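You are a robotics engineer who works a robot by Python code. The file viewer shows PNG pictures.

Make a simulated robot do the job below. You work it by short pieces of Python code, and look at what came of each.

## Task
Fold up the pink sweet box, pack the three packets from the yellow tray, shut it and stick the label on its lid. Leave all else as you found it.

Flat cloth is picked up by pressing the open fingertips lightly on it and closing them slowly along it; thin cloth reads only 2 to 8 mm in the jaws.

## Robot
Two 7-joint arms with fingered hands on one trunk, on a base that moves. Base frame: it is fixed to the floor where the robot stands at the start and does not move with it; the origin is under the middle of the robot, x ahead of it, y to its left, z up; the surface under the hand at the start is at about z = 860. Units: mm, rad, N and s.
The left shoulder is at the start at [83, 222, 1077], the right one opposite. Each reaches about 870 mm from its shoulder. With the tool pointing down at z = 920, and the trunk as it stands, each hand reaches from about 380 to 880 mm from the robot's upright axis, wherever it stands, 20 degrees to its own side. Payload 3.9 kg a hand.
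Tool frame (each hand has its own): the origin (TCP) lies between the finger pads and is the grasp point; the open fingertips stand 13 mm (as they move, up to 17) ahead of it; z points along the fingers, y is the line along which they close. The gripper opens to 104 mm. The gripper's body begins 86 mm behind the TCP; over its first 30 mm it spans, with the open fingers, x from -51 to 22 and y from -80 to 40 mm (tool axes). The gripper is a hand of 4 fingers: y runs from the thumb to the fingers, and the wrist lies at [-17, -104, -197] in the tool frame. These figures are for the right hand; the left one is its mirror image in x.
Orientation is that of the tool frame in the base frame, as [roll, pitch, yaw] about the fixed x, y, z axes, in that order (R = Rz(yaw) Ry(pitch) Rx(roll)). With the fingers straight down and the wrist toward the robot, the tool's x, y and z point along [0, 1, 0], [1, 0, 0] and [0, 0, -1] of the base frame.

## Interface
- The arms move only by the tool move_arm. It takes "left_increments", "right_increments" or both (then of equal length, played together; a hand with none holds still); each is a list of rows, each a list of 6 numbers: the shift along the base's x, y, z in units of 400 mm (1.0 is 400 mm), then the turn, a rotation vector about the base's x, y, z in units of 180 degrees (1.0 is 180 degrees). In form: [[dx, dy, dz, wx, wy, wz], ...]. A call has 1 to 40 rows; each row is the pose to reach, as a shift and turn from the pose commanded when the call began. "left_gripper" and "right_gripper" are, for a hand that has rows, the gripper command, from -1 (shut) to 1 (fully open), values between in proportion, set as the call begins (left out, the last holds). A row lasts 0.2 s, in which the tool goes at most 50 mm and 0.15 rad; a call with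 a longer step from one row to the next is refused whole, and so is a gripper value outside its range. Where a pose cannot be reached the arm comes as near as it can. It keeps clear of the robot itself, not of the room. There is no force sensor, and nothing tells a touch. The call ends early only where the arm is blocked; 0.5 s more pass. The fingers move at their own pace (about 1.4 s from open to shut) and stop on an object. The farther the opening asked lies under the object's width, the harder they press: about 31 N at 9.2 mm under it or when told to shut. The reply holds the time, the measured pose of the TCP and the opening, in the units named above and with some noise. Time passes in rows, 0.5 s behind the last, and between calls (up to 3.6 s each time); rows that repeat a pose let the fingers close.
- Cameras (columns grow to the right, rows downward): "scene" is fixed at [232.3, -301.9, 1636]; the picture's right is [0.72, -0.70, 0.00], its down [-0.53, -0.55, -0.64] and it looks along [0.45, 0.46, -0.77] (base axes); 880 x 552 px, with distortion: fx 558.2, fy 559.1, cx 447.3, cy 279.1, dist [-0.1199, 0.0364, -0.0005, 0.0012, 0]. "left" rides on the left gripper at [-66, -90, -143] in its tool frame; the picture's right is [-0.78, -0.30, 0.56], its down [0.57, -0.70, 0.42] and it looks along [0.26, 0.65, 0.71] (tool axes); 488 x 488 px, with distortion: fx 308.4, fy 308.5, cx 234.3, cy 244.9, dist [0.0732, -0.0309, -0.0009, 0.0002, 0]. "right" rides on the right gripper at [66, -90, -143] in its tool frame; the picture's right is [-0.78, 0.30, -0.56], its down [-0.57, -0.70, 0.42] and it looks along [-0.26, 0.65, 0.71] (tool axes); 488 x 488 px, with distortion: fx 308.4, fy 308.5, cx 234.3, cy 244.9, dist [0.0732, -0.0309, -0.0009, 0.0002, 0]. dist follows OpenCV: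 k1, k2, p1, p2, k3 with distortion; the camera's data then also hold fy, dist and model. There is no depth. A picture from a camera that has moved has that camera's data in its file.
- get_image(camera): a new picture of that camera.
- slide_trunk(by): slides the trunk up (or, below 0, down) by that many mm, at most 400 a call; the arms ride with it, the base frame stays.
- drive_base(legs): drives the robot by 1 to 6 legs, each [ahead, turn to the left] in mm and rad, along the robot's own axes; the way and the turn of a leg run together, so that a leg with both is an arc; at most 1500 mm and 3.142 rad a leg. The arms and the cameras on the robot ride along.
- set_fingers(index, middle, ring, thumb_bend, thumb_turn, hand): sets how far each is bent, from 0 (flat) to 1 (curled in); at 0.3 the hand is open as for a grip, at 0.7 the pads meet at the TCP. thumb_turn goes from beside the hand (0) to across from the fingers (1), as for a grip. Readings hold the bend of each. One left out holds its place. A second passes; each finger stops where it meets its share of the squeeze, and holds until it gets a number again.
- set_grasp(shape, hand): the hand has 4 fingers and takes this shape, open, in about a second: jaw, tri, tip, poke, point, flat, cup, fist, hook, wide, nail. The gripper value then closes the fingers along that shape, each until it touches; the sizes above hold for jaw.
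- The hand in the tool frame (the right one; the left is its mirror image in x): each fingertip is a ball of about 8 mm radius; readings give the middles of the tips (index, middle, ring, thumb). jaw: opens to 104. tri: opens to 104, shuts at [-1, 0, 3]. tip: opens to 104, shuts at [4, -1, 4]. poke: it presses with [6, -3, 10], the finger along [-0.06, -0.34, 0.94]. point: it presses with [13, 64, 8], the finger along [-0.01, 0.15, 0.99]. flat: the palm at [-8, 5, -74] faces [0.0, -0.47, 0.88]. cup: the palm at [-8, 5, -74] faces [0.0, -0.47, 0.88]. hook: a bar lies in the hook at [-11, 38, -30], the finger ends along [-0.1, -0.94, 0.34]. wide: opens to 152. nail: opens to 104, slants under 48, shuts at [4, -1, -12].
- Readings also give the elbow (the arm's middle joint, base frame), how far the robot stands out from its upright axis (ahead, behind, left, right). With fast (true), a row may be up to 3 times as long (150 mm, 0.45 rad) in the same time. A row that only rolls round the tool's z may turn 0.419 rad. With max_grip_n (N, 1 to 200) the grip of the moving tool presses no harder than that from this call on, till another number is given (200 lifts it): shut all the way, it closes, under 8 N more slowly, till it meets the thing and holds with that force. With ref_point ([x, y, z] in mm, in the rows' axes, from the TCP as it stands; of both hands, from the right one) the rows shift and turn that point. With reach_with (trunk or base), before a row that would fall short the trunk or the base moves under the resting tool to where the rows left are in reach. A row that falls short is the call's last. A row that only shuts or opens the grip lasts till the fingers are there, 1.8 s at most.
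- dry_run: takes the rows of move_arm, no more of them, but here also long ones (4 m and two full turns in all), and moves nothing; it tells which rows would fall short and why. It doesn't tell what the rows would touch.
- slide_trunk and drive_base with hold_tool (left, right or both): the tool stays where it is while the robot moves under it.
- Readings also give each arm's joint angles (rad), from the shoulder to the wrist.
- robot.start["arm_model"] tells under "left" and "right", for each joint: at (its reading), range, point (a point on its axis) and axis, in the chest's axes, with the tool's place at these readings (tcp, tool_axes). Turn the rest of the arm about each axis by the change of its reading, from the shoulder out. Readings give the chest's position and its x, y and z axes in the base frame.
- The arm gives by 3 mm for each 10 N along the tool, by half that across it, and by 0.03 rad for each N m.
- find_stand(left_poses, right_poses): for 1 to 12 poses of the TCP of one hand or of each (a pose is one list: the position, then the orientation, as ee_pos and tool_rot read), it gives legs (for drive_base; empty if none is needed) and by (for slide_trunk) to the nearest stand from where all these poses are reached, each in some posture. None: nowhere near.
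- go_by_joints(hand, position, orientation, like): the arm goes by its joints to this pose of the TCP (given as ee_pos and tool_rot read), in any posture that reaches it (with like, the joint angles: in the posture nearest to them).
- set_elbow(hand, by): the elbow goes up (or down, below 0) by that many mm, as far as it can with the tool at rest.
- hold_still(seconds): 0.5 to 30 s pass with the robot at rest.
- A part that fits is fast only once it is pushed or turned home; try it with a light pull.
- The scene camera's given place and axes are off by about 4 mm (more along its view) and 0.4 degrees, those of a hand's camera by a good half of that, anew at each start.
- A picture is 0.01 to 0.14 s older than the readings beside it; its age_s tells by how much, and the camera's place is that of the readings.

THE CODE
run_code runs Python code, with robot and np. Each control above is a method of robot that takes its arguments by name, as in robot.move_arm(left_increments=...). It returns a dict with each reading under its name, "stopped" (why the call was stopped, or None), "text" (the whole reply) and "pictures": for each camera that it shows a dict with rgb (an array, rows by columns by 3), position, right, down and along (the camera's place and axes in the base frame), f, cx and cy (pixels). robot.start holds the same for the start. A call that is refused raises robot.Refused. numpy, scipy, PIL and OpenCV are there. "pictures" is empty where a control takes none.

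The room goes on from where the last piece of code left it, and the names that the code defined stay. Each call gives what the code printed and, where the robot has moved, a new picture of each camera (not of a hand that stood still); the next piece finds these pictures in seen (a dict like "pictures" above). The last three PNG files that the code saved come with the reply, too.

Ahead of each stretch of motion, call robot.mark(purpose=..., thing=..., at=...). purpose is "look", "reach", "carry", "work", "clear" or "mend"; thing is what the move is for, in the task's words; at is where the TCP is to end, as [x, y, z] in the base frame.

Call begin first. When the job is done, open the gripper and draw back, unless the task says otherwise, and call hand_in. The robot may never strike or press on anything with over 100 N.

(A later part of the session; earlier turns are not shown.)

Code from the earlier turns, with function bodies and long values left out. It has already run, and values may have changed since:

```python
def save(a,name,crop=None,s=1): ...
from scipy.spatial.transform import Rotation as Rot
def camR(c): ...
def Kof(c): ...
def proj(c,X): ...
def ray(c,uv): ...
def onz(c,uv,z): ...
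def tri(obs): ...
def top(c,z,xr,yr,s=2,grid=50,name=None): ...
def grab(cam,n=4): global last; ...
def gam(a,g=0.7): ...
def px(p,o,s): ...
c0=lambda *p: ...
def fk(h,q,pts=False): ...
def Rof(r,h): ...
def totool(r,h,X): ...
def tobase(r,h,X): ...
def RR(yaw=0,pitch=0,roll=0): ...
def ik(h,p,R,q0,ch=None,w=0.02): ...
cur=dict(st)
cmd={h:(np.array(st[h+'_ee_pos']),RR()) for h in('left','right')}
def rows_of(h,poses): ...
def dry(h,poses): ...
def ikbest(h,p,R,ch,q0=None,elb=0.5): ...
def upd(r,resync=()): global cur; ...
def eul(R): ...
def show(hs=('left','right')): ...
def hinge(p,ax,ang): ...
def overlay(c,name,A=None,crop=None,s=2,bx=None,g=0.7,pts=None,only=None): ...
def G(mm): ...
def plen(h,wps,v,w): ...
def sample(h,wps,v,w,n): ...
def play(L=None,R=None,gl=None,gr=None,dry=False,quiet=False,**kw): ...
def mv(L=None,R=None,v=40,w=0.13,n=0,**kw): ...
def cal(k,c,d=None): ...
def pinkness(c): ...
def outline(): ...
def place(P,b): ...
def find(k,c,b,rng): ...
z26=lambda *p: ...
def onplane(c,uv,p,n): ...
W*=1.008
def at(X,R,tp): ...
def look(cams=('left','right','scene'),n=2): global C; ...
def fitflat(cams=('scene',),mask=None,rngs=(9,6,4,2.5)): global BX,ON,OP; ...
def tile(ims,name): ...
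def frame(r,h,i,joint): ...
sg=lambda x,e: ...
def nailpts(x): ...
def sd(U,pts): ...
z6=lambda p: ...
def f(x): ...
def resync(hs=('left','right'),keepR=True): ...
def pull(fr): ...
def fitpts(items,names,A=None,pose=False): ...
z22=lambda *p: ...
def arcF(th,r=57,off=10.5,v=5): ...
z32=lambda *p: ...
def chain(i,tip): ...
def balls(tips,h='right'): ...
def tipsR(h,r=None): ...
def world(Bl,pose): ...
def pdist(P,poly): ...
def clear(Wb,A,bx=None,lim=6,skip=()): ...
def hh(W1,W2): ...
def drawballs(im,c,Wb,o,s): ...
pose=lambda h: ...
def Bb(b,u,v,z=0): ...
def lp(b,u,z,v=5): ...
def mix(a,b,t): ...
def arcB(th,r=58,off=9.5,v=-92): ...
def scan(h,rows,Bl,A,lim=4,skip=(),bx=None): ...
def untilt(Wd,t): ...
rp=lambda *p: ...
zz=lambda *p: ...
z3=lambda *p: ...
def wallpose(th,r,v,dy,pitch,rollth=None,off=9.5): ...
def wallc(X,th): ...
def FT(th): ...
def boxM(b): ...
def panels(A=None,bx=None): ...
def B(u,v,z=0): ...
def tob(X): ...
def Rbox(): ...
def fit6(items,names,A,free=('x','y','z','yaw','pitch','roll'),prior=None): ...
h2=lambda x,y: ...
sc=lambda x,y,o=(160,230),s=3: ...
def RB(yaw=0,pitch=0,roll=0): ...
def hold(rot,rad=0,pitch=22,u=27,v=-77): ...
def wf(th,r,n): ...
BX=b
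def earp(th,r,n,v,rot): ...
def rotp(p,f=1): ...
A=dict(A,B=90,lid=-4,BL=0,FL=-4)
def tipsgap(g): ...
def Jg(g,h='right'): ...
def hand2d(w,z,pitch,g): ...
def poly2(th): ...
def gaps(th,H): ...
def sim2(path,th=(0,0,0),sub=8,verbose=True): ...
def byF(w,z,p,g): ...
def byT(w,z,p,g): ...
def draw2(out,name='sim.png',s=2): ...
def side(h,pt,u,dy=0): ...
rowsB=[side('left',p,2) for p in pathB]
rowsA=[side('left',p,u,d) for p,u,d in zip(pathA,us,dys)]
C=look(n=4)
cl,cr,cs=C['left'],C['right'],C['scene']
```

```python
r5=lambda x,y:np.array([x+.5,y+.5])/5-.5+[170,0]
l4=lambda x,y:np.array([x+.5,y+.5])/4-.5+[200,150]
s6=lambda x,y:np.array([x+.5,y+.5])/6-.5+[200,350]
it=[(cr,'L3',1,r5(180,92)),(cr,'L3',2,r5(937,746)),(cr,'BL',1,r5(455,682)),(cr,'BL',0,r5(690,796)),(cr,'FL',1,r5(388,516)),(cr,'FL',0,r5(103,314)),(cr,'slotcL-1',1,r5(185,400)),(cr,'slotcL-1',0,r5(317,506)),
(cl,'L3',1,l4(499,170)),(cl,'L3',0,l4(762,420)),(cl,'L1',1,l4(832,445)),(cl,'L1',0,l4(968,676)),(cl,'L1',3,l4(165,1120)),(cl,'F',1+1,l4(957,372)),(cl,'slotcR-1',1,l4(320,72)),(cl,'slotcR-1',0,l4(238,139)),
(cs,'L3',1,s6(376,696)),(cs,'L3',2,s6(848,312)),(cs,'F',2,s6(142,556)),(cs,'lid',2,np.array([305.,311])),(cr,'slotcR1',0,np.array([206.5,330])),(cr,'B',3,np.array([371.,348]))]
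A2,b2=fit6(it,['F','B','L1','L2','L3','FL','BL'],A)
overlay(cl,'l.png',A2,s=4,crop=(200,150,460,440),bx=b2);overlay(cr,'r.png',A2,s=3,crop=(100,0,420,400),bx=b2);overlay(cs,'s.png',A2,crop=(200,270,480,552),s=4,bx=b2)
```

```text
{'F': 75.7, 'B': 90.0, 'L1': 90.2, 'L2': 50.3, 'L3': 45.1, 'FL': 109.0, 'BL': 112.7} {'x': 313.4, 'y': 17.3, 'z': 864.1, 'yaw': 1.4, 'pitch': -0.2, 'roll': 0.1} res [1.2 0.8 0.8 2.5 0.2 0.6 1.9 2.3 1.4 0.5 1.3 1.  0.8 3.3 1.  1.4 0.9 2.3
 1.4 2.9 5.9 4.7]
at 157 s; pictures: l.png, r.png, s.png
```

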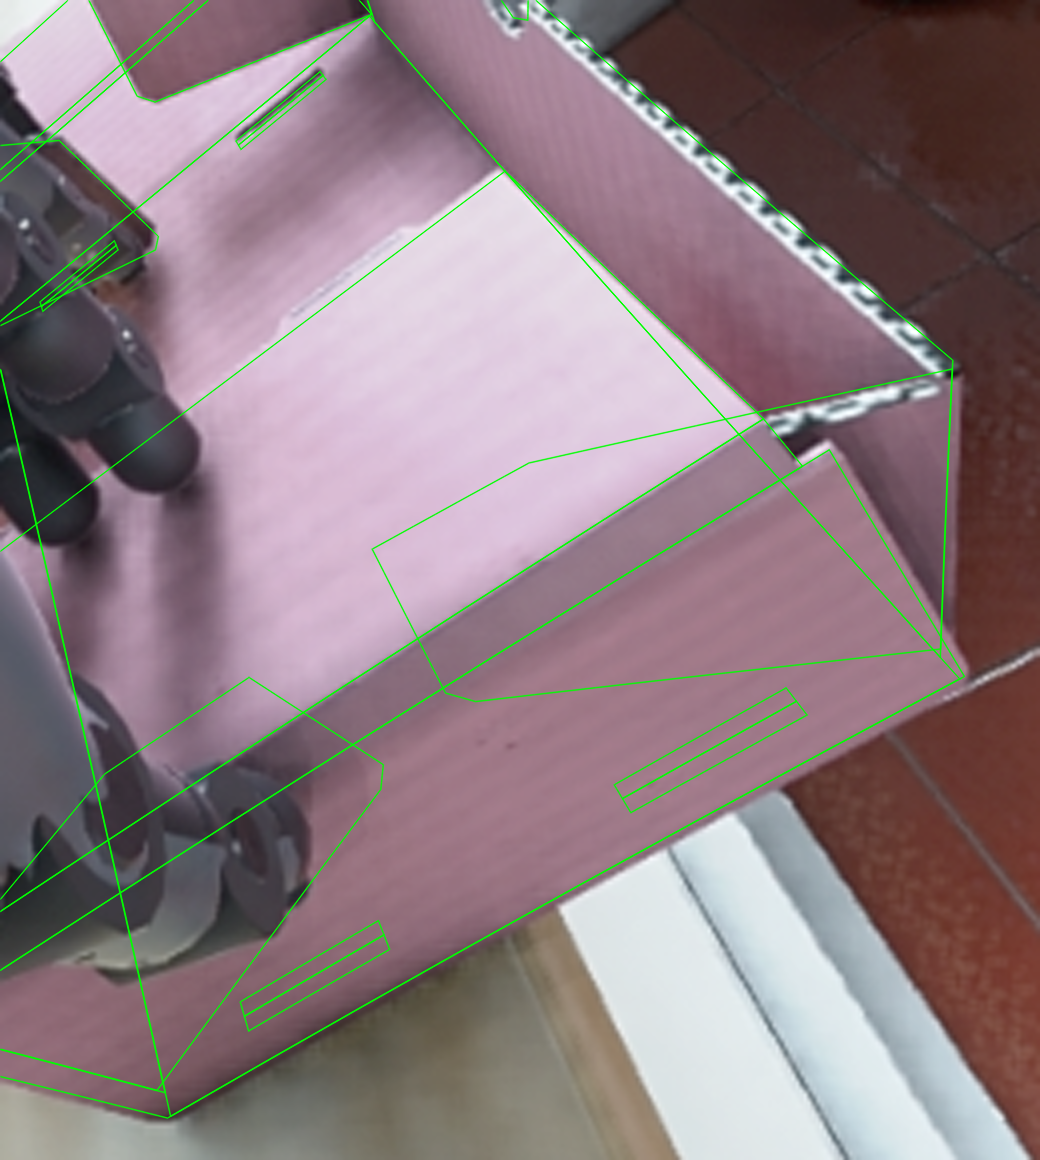

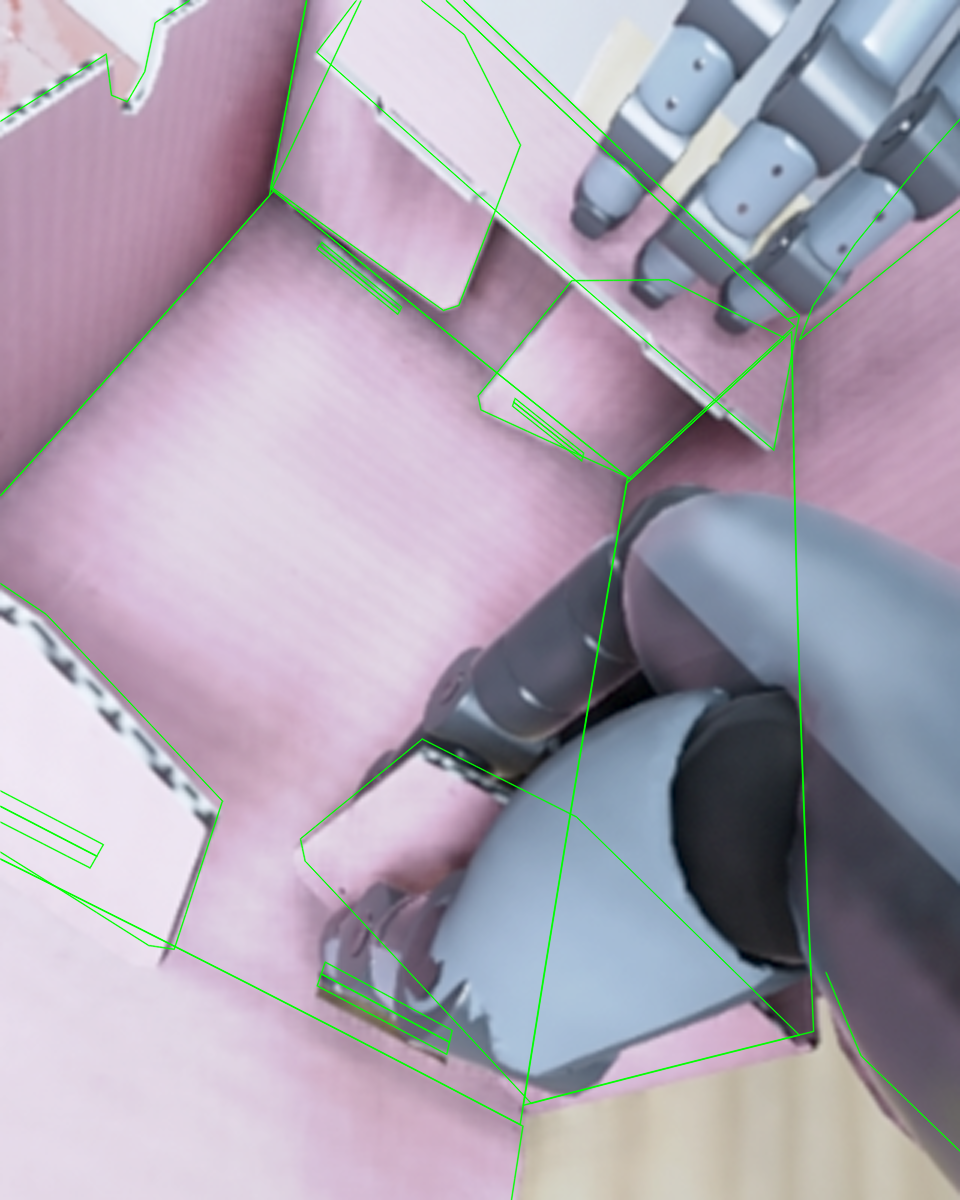

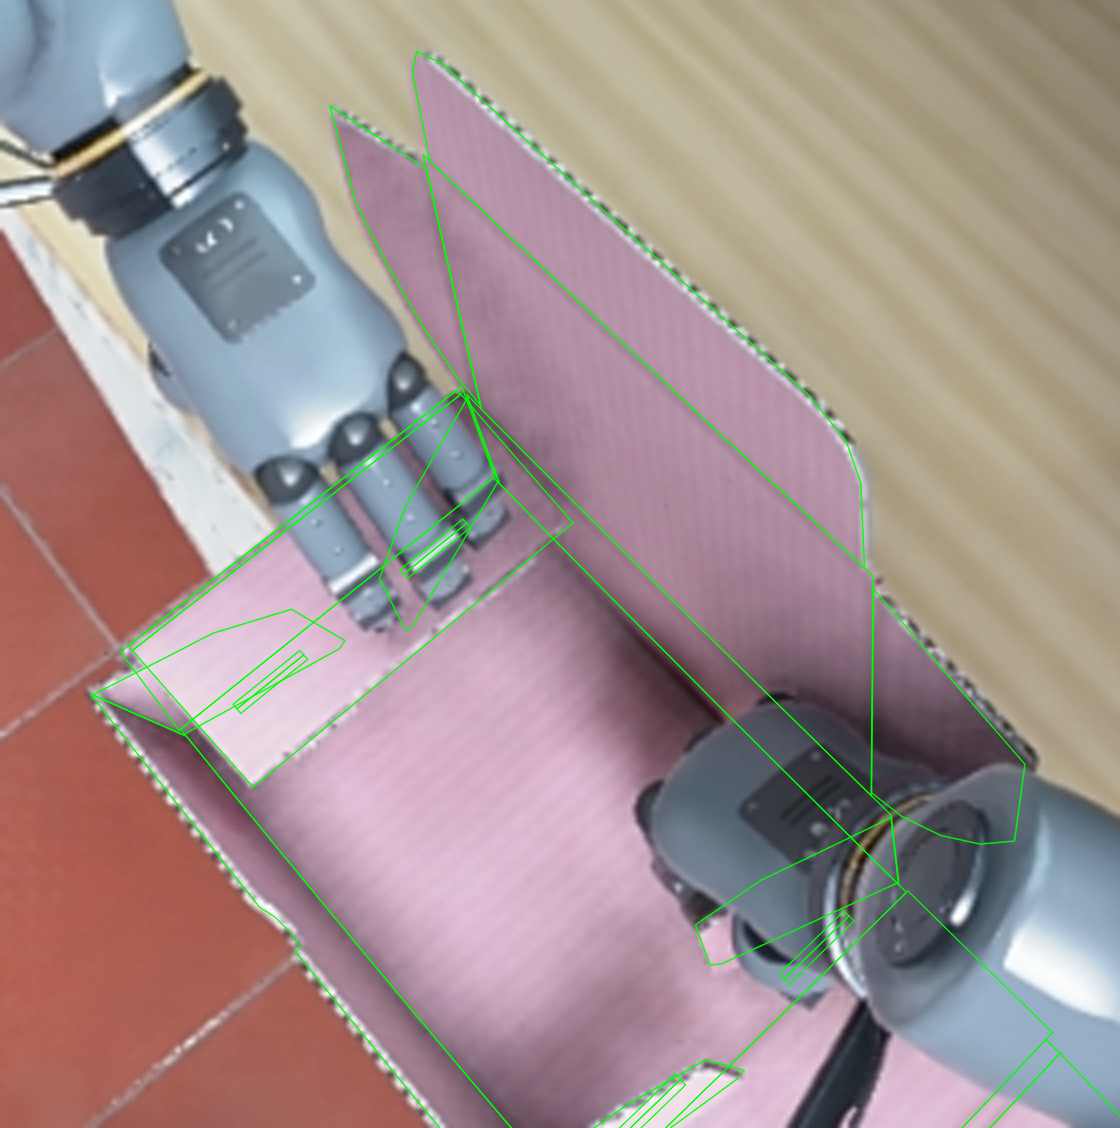

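```python
BX.update(x=312.8,y=17.6,yaw=1.1);A=dict(A2)
def byT2(w,z,p): 
    T=np.array([0,-32.5,3.3]);r=np.radians(p);return (w+T[1]*np.cos(r)+T[2]*np.sin(r),z-(T[1]*np.sin(r)-T[2]*np.cos(r)),p,46)
rows=[side('left',byT2(w,z,p),u) for w,z,p,u in[(9,69,12,5),(11,62,19,3),(11,55,26,2),(11,49,33,2)]]
for p in rows: print(tob(np.array([[10.2,31,4],[0,-32.5,3.3]])@p[1].T+p[0]).tolist())
robot.mark(purpose='mend',thing='left side wall of the pink sweet box',at=[float(x) for x in rows[-1][0].round(0)])
play(L=rows); show(['right'])
print(tob(tobase(cur,'left',cur['left_fingertips'])))
```

```text
[[15.2, 62.2, 81.5], [5.0, 124.4, 69.0]]
[[13.2, 66.1, 82.0], [3.0, 126.4, 62.0]]
[[12.2, 69.0, 82.2], [2.0, 126.4, 55.0]]
[[12.2, 72.8, 83.0], [2.0, 126.4, 49.0]]
t 158.0 stopped None chest [-177.9, 0.5, 1221.8]
left [314.1, 121.4, 935.3] err [1.2 2.8 2.8] [ 0.011 -0.001 -0.   ] gap 41.0 jaw q [0.32, 0.93, -0.36, 1.84, 2.08, -1.13, -1.2]
    tips [[-8.3, 26.9, 3.5], [11.4, 29.5, 2.9], [31.5, 25.3, 0.8], [-0.3, -26.1, 2.7]] bend [0.56, 0.53, 0.57, 0.56, 1.0]
    base [[306.3, 96.6, 946.7], [326.0, 95.1, 948.6], [346.0, 100.2, 948.2], [313.4, 142.0, 919.1]]
t 158.0 stopped None chest [-177.9, 0.5, 1221.8]
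right [343.9, -77.4, 875.4] err [ 5.2 -1.4  9.4] [ 0.012 -0.032 -0.006] gap 0.0 jaw q [0.85, 0.91, -1.06, 1.42, -1.28, 1.02, 2.0]
    tips [[6.8, 8.3, 3.5], [-11.0, 3.2, 2.9], [-29.2, -0.5, -1.2], [1.5, -6.6, 1.6]] bend [0.7, 0.71, 0.72, 0.7, 1.0]
    base [[337.2, -68.9, 872.3], [354.9, -74.5, 872.1], [373.1, -78.8, 875.5], [342.1, -83.9, 873.8]]
[[ -5.   79.2  83.7]
 [ 14.7  77.3  85.6]
 [ 34.8  81.9  85.2]
 [  3.  124.4  56.1]]
at 158 s; pictures: scene, left
```

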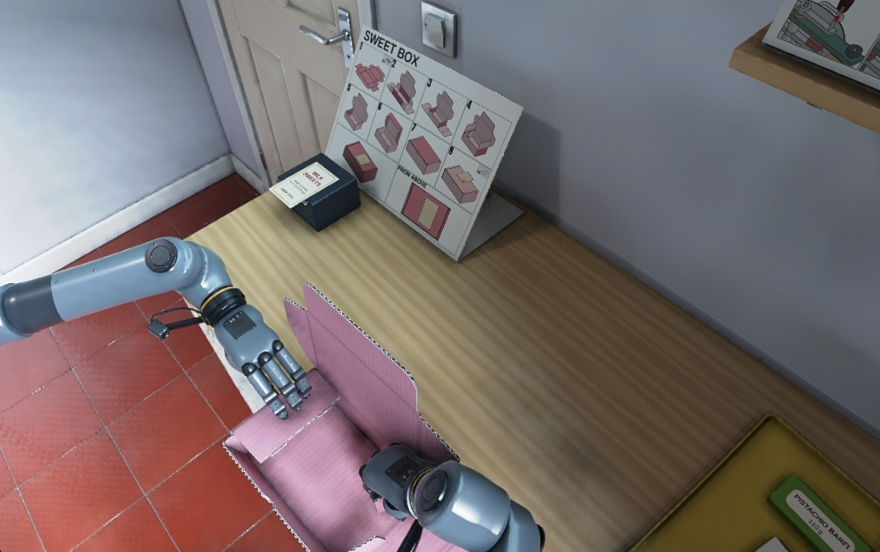

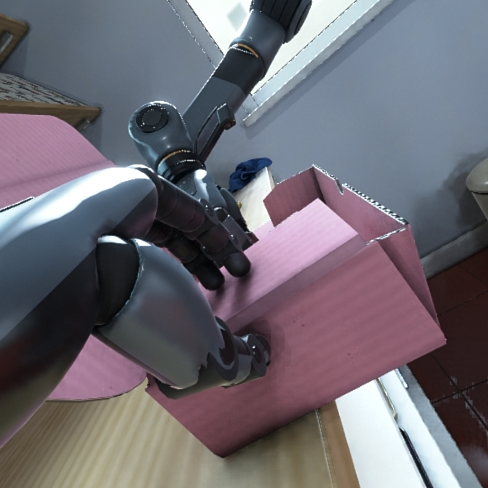

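```python
C=look(n=4)
cl,cr,cs=C['left'],C['right'],C['scene']
A.update(L1=87,L2=46,L3=42,FL=100,BL=90,F=75)
overlay(cl,'l.png',A,s=4,crop=(220,130,480,440),only=['F','FL','L1','L2','L3']);overlay(cr,'r.png',A,s=5,crop=(170,0,400,190),only=['FL','BL','L3']);overlay(cs,'s.png',A,crop=(200,270,480,552),s=4)
```

```text
at 158 s; pictures: l.png, r.png, s.png
```

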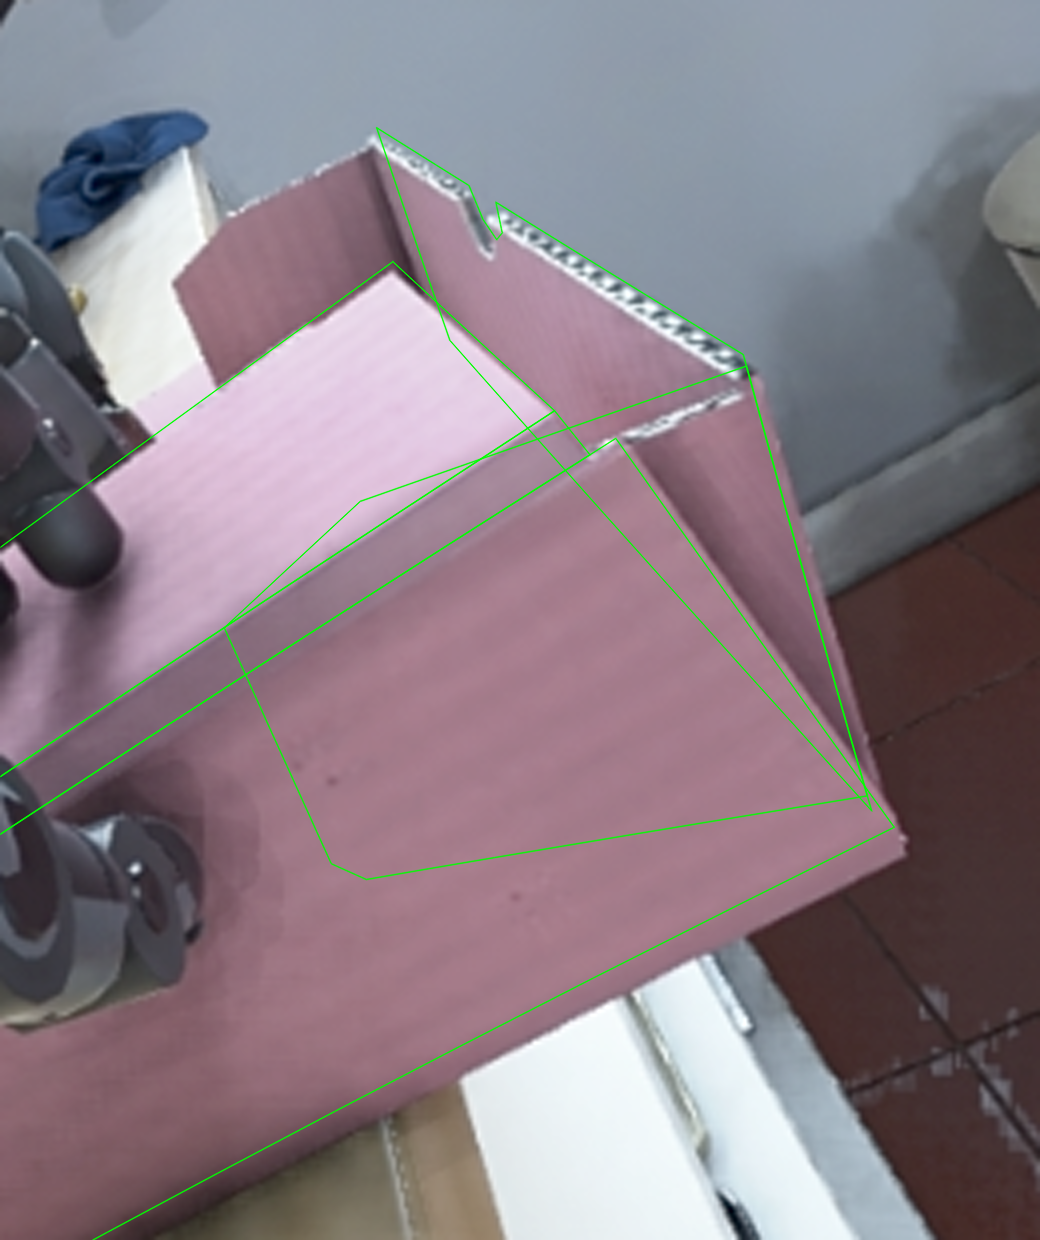

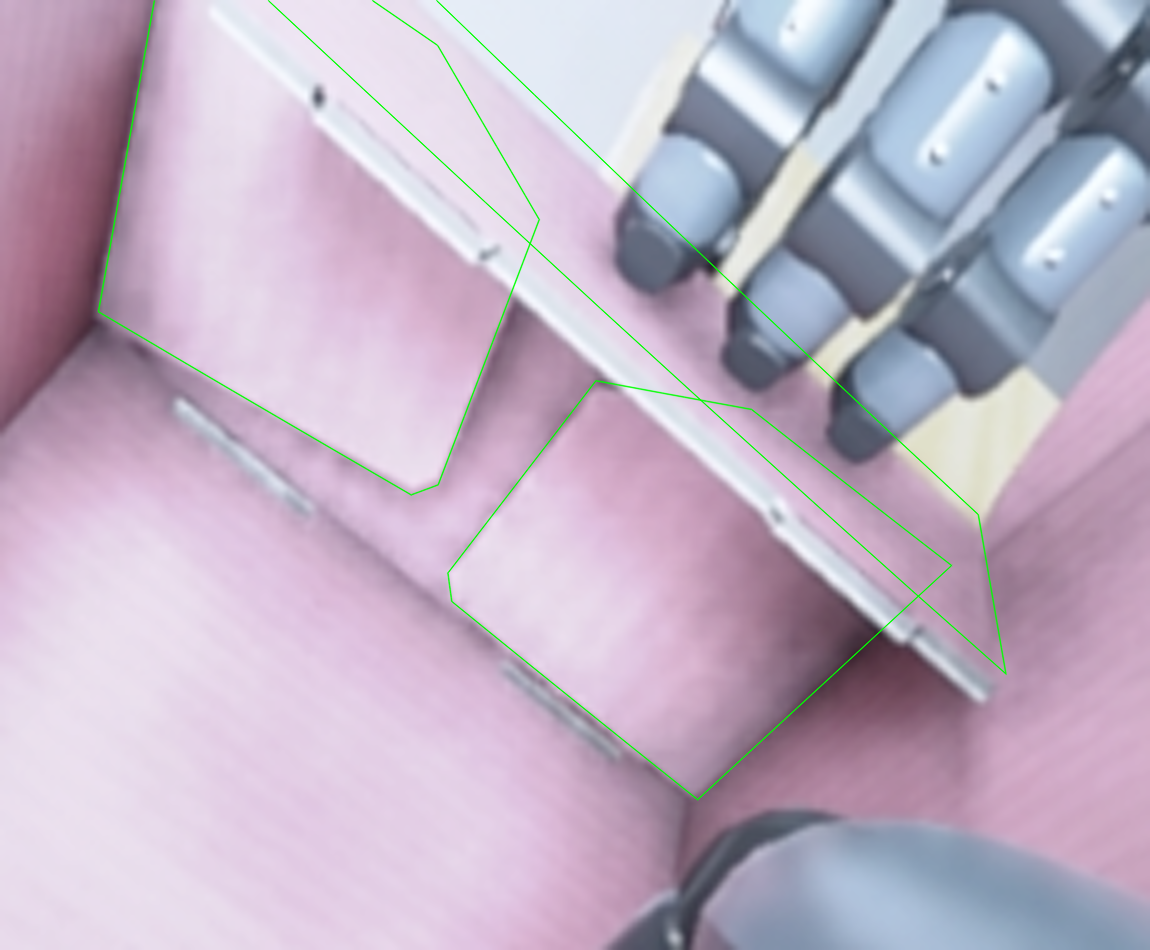

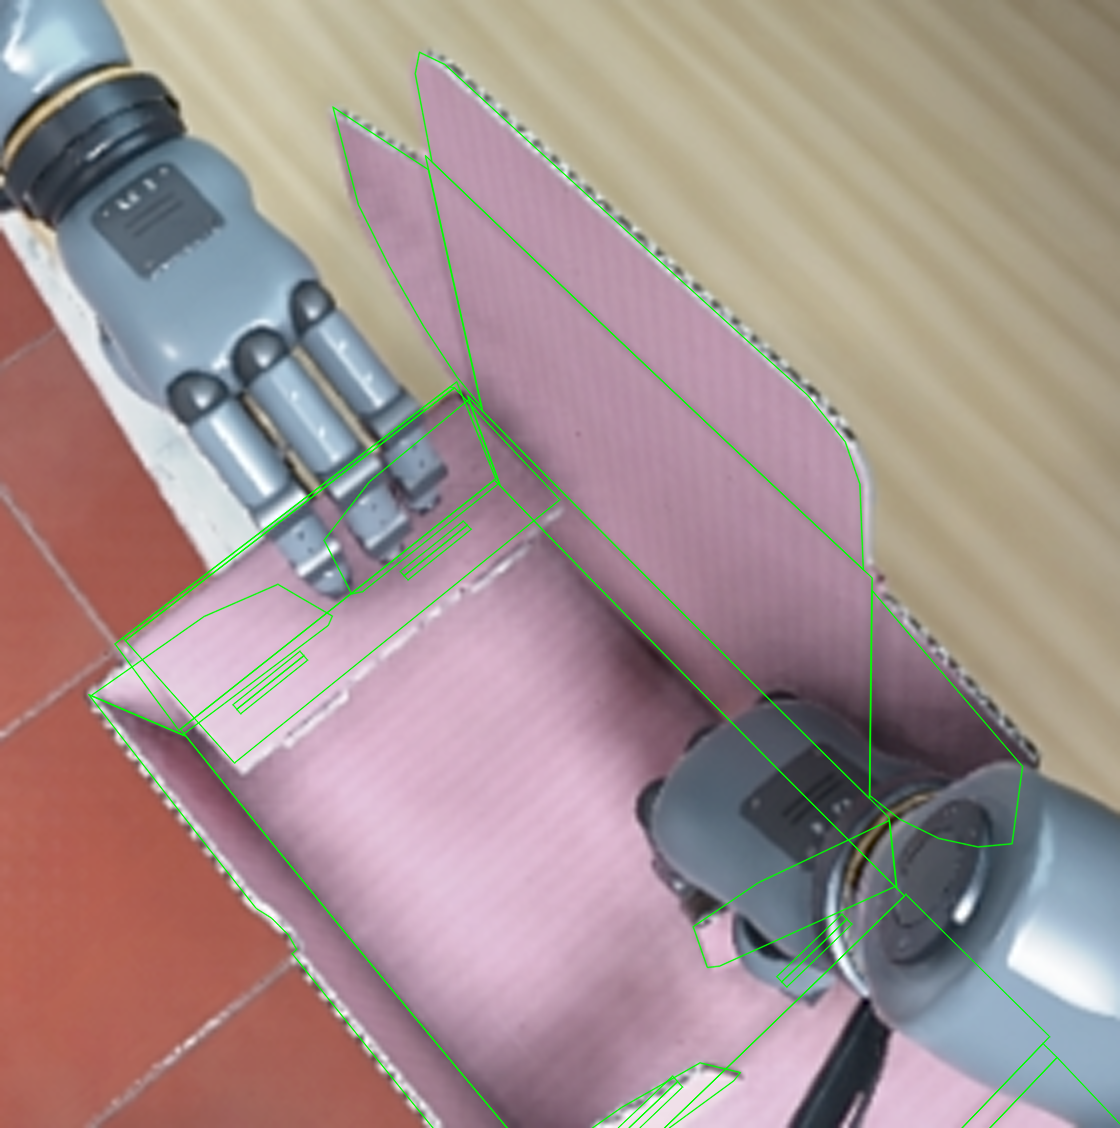

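```python
TI=np.array([6.8,8.3,3.5]);tipc=cmd['right'][0]+cmd['right'][1]@TI+[2,0,0]
Rn=[RB(88,p,r_) for p,r_ in[(-5,7),(-10,10)]]
print(Rot.from_matrix(Rn[0]@cmd['right'][1].T).as_rotvec().round(3))
T=np.array(cur['right_fingertips'])
for R_ in [cmd['right'][1]]+Rn: print(((T-TI)@R_.T).round(1).tolist(),(np.array([0,0,-100])@R_.T).round(0))
```

```text
[-0.086  0.054  0.017]
[[0.0, 0.0, 0.0], [17.7, -5.5, -0.6], [36.0, -9.7, 2.2], [5.1, -15.0, 1.5]] [  7.  -0. 100.]
[[0.0, 0.0, 0.0], [17.7, -5.3, -1.1], [36.3, -8.9, 1.0], [5.4, -14.8, 2.5]] [12.  9. 99.]
[[0.0, 0.0, 0.0], [17.7, -5.2, -1.6], [36.4, -8.4, -0.2], [5.8, -14.4, 3.5]] [17. 17. 97.]
at 158 s; pictures: none, as the robot has not moved
```

```python
tipc=cmd['right'][0]+cmd['right'][1]@TI+[2,0,-0.5]
rows=[at(tipc,RB(88,p,r_),TI) for p,r_ in[(-4.5,-1),(-9,-6)]]
robot.mark(purpose='mend',thing='back wall of the pink sweet box',at=[float(x) for x in rows[-1][0].round(0)])
old=C
play(R=rows); print(tob(tobase(cur,'right',cur['right_fingertips'])))
C=look(n=4)
cl,cr,cs=C['left'],C['right'],C['scene']
A.update(L1=89,L2=47,L3=42,B=90,lid=0)
overlay(cr,'r.png',A,s=3,crop=(130,0,450,400),only=['FL','BL','L3','B','base','lid']);overlay(cs,'s.png',A,crop=(200,270,480,552),s=4)
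```

```text
t 159.0 stopped None chest [-177.5, 0.0, 1221.8]
right [345.2, -76.4, 876.8] err [ 5.2 -1.1  8.9] [ 0.017 -0.018 -0.007] gap 0.0 jaw q [0.93, 0.96, -1.13, 1.56, -1.52, 0.94, 2.2]
    tips [[6.3, 7.3, 2.9], [-11.0, 3.2, 2.9], [-29.1, -1.0, -1.8], [0.9, -8.3, 2.0]] bend [0.71, 0.71, 0.73, 0.7, 1.0]
    base [[339.6, -69.4, 872.2], [356.6, -73.9, 874.8], [373.8, -77.8, 882.2], [344.2, -84.9, 875.9]]
[[  25.1  -87.5    9.2]
 [  42.   -92.3   11.8]
 [  59.2  -96.6   19.2]
 [  29.4 -103.1   12.9]]
at 159 s; pictures: scene, right, r.png, s.png
```

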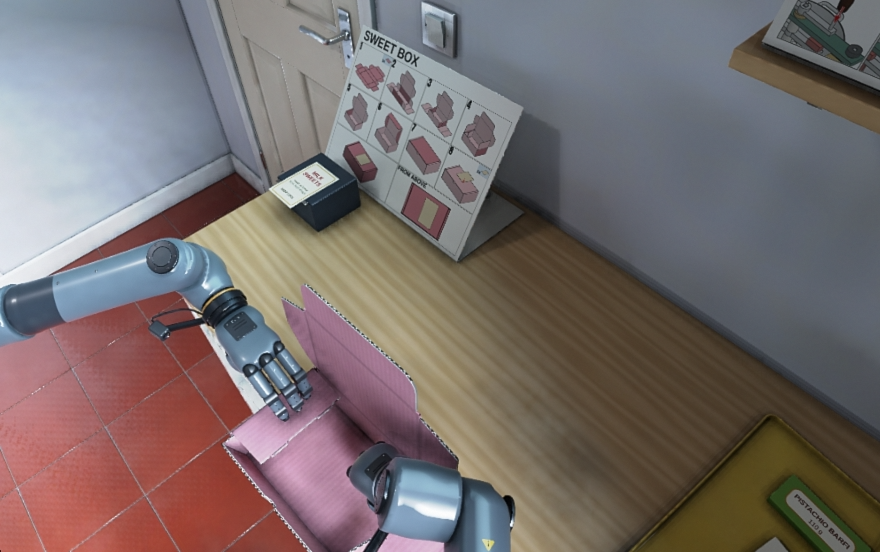

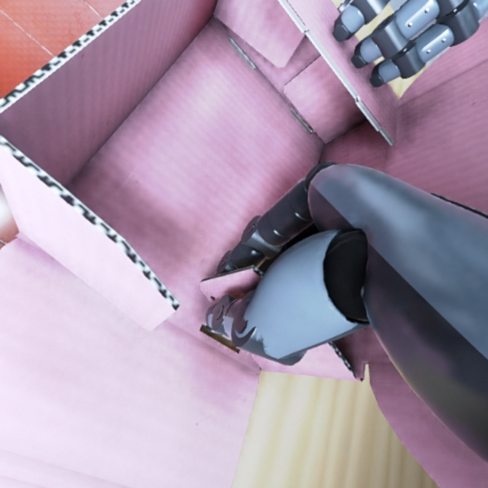

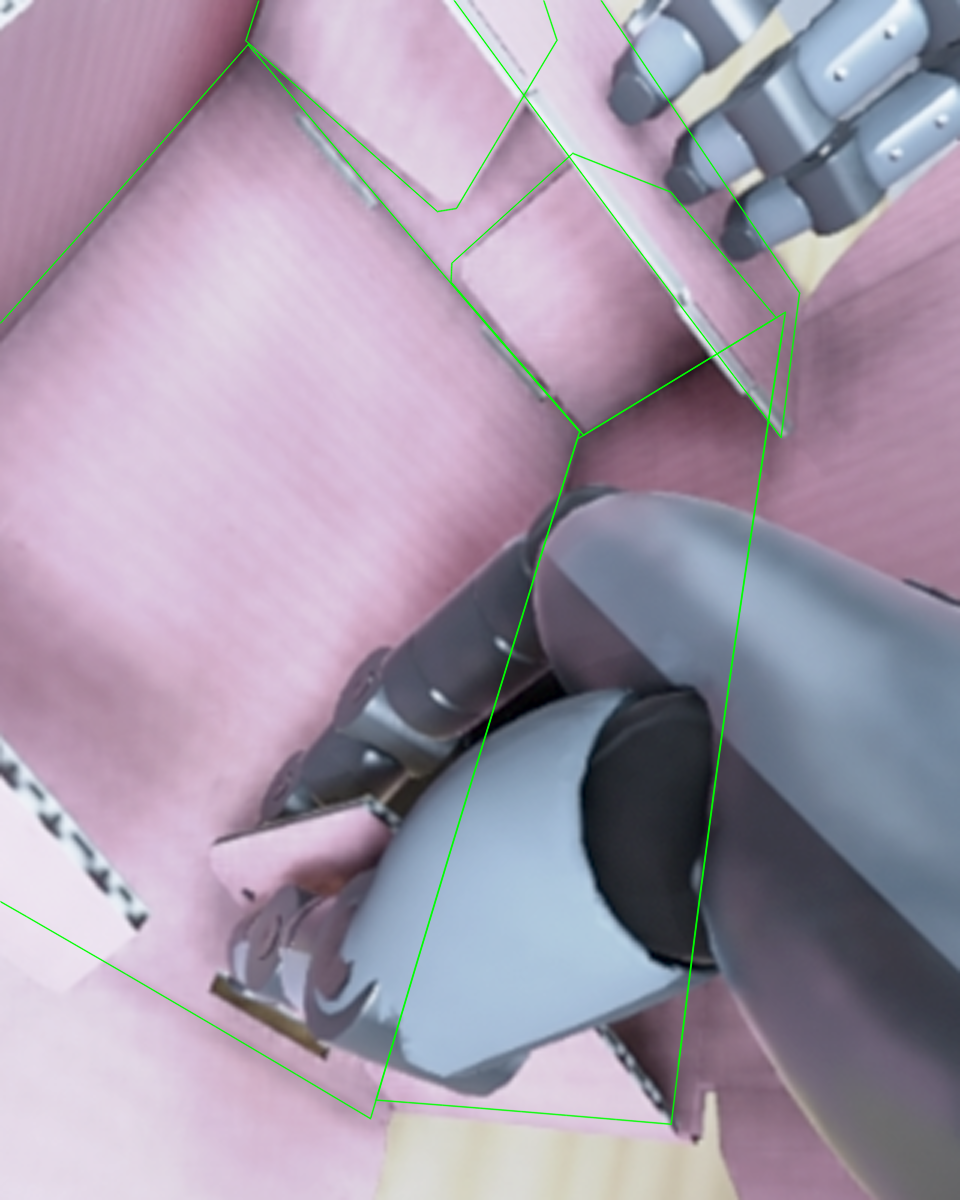

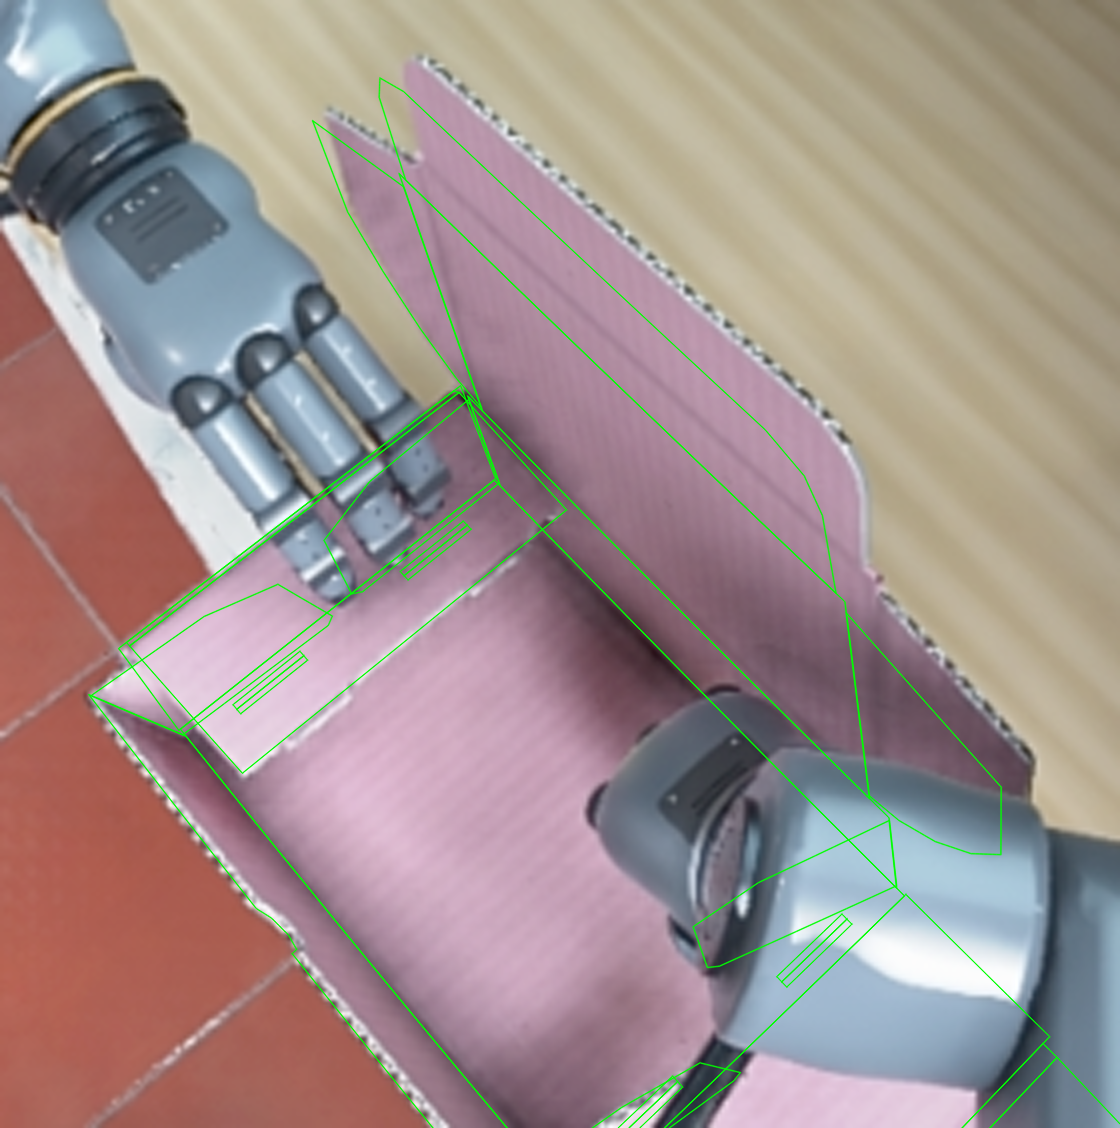

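```python
BX.update(x=313.8,y=17.5,yaw=1.7)
TT=np.array([-0.3,-26.1,2.7]);TF=np.array([11.4,29.5,2.9])
def thp(w,z,p,u=2): return at(B(u,W+w,z),RB(-90,p),TT)
rows=[thp(9.5,52,27),thp(9.5,50,20)]
for p in rows: print(tob(np.array([TF,TT])@p[1].T+p[0]).tolist())
robot.mark(purpose='work',thing='left side wall of the pink sweet box',at=[float(x) for x in rows[-1][0].round(0)])
play(L=rows); show(['right'])
print(tob(tobase(cur,'left',cur['left_fingertips'])))
C=look(n=3)
cl,cr,cs=C['left'],C['right'],C['scene']
A.update(L1=89,L2=55,L3=52,B=88.5,lid=-1)
overlay(cl,'l.png',A,s=4,crop=(220,130,480,440),only=['F','FL','L1','L2','L3']);overlay(cr,'r.png',A,s=4,crop=(180,0,450,220),only=['FL','BL','L3','B'])
```

```text
[[13.7, 75.3, 77.1], [2.0, 124.9, 52.0]]
[[13.7, 72.6, 68.8], [2.0, 124.9, 50.0]]
t 159.9 stopped None chest [-178.4, 0.3, 1222.7]
left [314.0, 117.8, 927.0] err [ 0.9 -1.   2.5] [ 0.007 -0.003  0.002] gap 45.0 jaw q [0.42, 1.01, -0.5, 1.94, 1.89, -1.07, -1.0]
    tips [[-10.2, 29.4, 3.8], [11.2, 30.4, 2.8], [32.3, 31.9, 0.9], [0.0, -29.6, 3.6]] bend [0.53, 0.53, 0.52, 0.53, 1.0]
    base [[304.7, 88.5, 933.3], [326.1, 88.6, 934.6], [347.2, 88.5, 937.0], [313.2, 144.5, 913.7]]
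t 159.9 stopped None chest [-178.4, 0.3, 1222.7]
right [345.1, -76.5, 877.1] err [ 5.1 -1.2  9.2] [ 0.019 -0.017 -0.008] gap 0.0 jaw q [0.93, 0.95, -1.13, 1.56, -1.52, 0.94, 2.2]
    tips [[7.0, 7.0, 3.7], [-11.1, 3.5, 4.2], [-29.1, -1.0, -1.8], [1.3, -8.2, 3.1]] bend [0.7, 0.71, 0.73, 0.7, 1.0]
    base [[338.9, -69.9, 871.7], [356.7, -73.9, 873.8], [373.7, -78.0, 882.5], [343.8, -85.0, 875.0]]
[[ -7.   71.3  70.3]
 [ 14.4  70.7  71.6]
 [ 35.5  70.   74. ]
 [  3.2 126.9  50.7]]
at 160 s; pictures: scene, left, l.png, r.png
```

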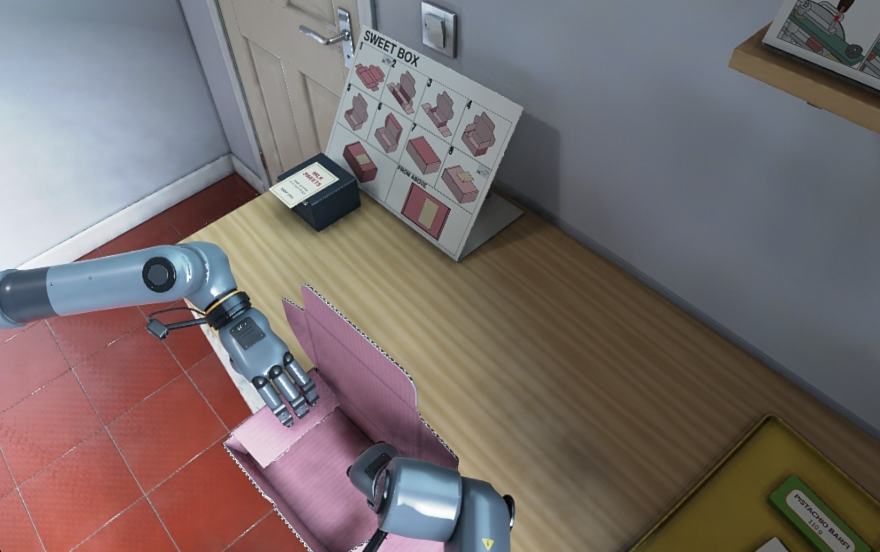

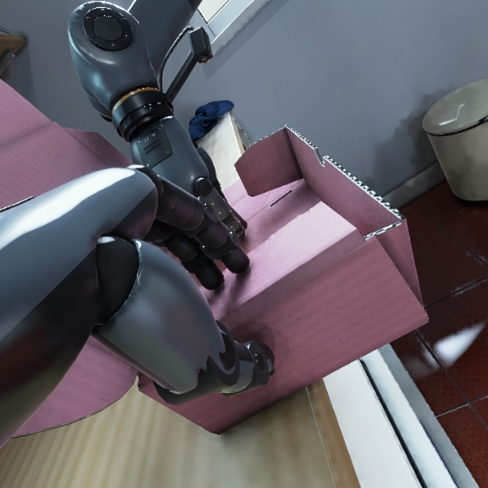

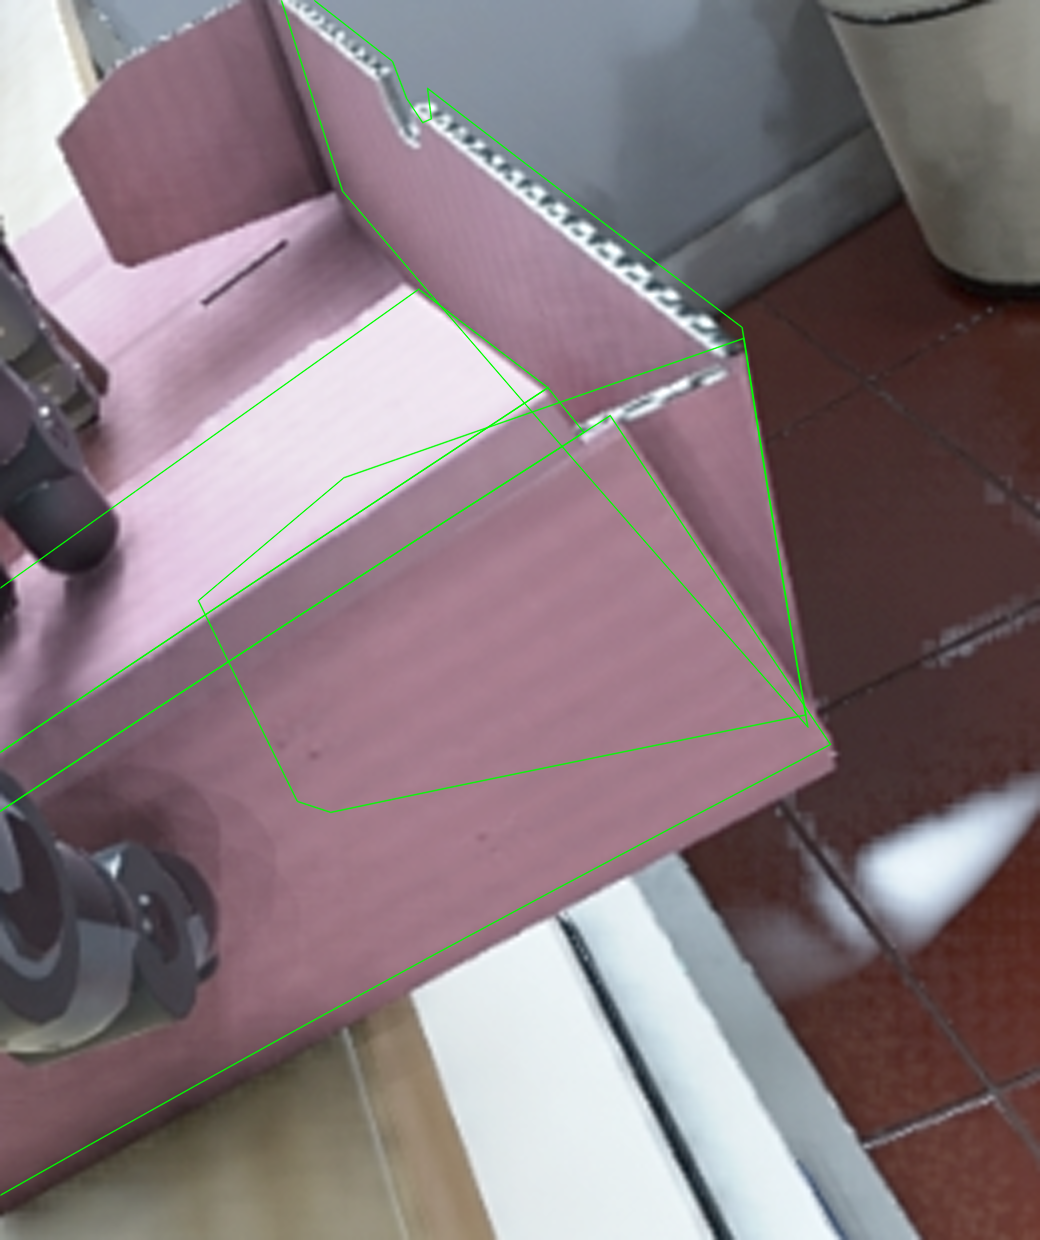

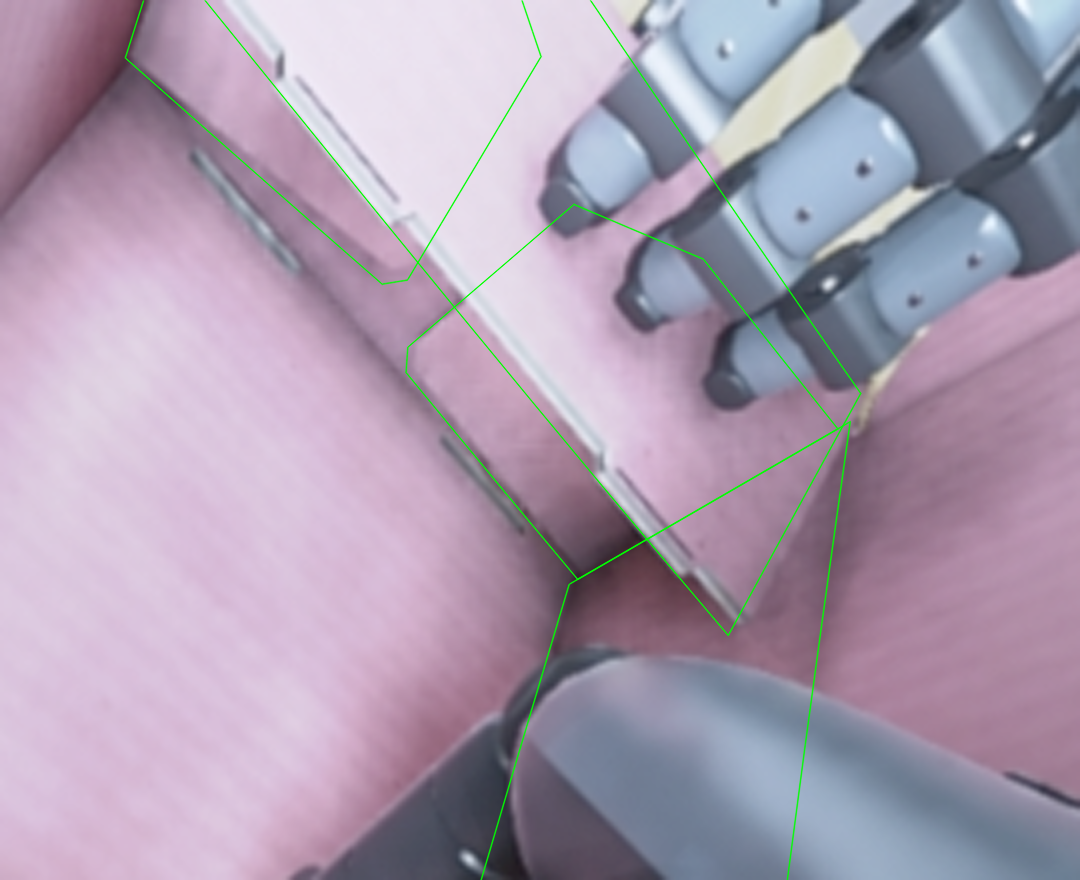

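```python
TT=np.array([0,-30,3.5])
play(L=[thp(9,49,12),thp(9,46,5),thp(9,42,0)],quiet=True); show(['left'])
tc=lambda w,z,u=2:(B(u,W+w,z),RB(-90,0))
if abs(cur['left_ee_pos'][2]-cmd['left'][0][2])<6:
    play(L=[tc(-14,40),tc(-10,35)],gl=21); show(['right'])
print(tob(tobase(cur,'left',cur['left_fingertips'])))
C=look(n=3)
cl,cr,cs=C['left'],C['right'],C['scene']
A.update(L1=89,L2=81,L3=79,FL=90,F=80)
overlay(cl,'l.png',A,s=4,crop=(220,130,480,440),only=['F','FL','L1','L2','L3']);overlay(cr,'r.png',A,s=4,crop=(180,0,450,220),only=['L3','B','F'])
```

```text
t 161.0 stopped None chest [-180.9, -1.0, 1224.3]
left [315.2, 106.7, 923.6] err [ 2.2 -5.2 15.1] [-0.016 -0.019  0.002] gap 48.9 jaw q [0.62, 1.01, -0.71, 2.02, 1.56, -1.14, -0.67]
    tips [[-10.1, 30.8, 4.6], [10.7, 28.9, 1.8], [32.3, 30.2, 0.8], [-0.3, -34.6, 2.7]] bend [0.52, 0.55, 0.53, 0.51, 1.0]
    base [[306.2, 75.5, 919.3], [326.8, 78.1, 922.5], [348.5, 77.5, 923.9], [313.9, 141.2, 920.3]]
[[ -5.9  58.2  56.3]
 [ 14.8  60.2  59.5]
 [ 36.4  59.   60.9]
 [  3.7 123.7  57.3]]
at 161 s; pictures: scene, left, l.png, r.png
```

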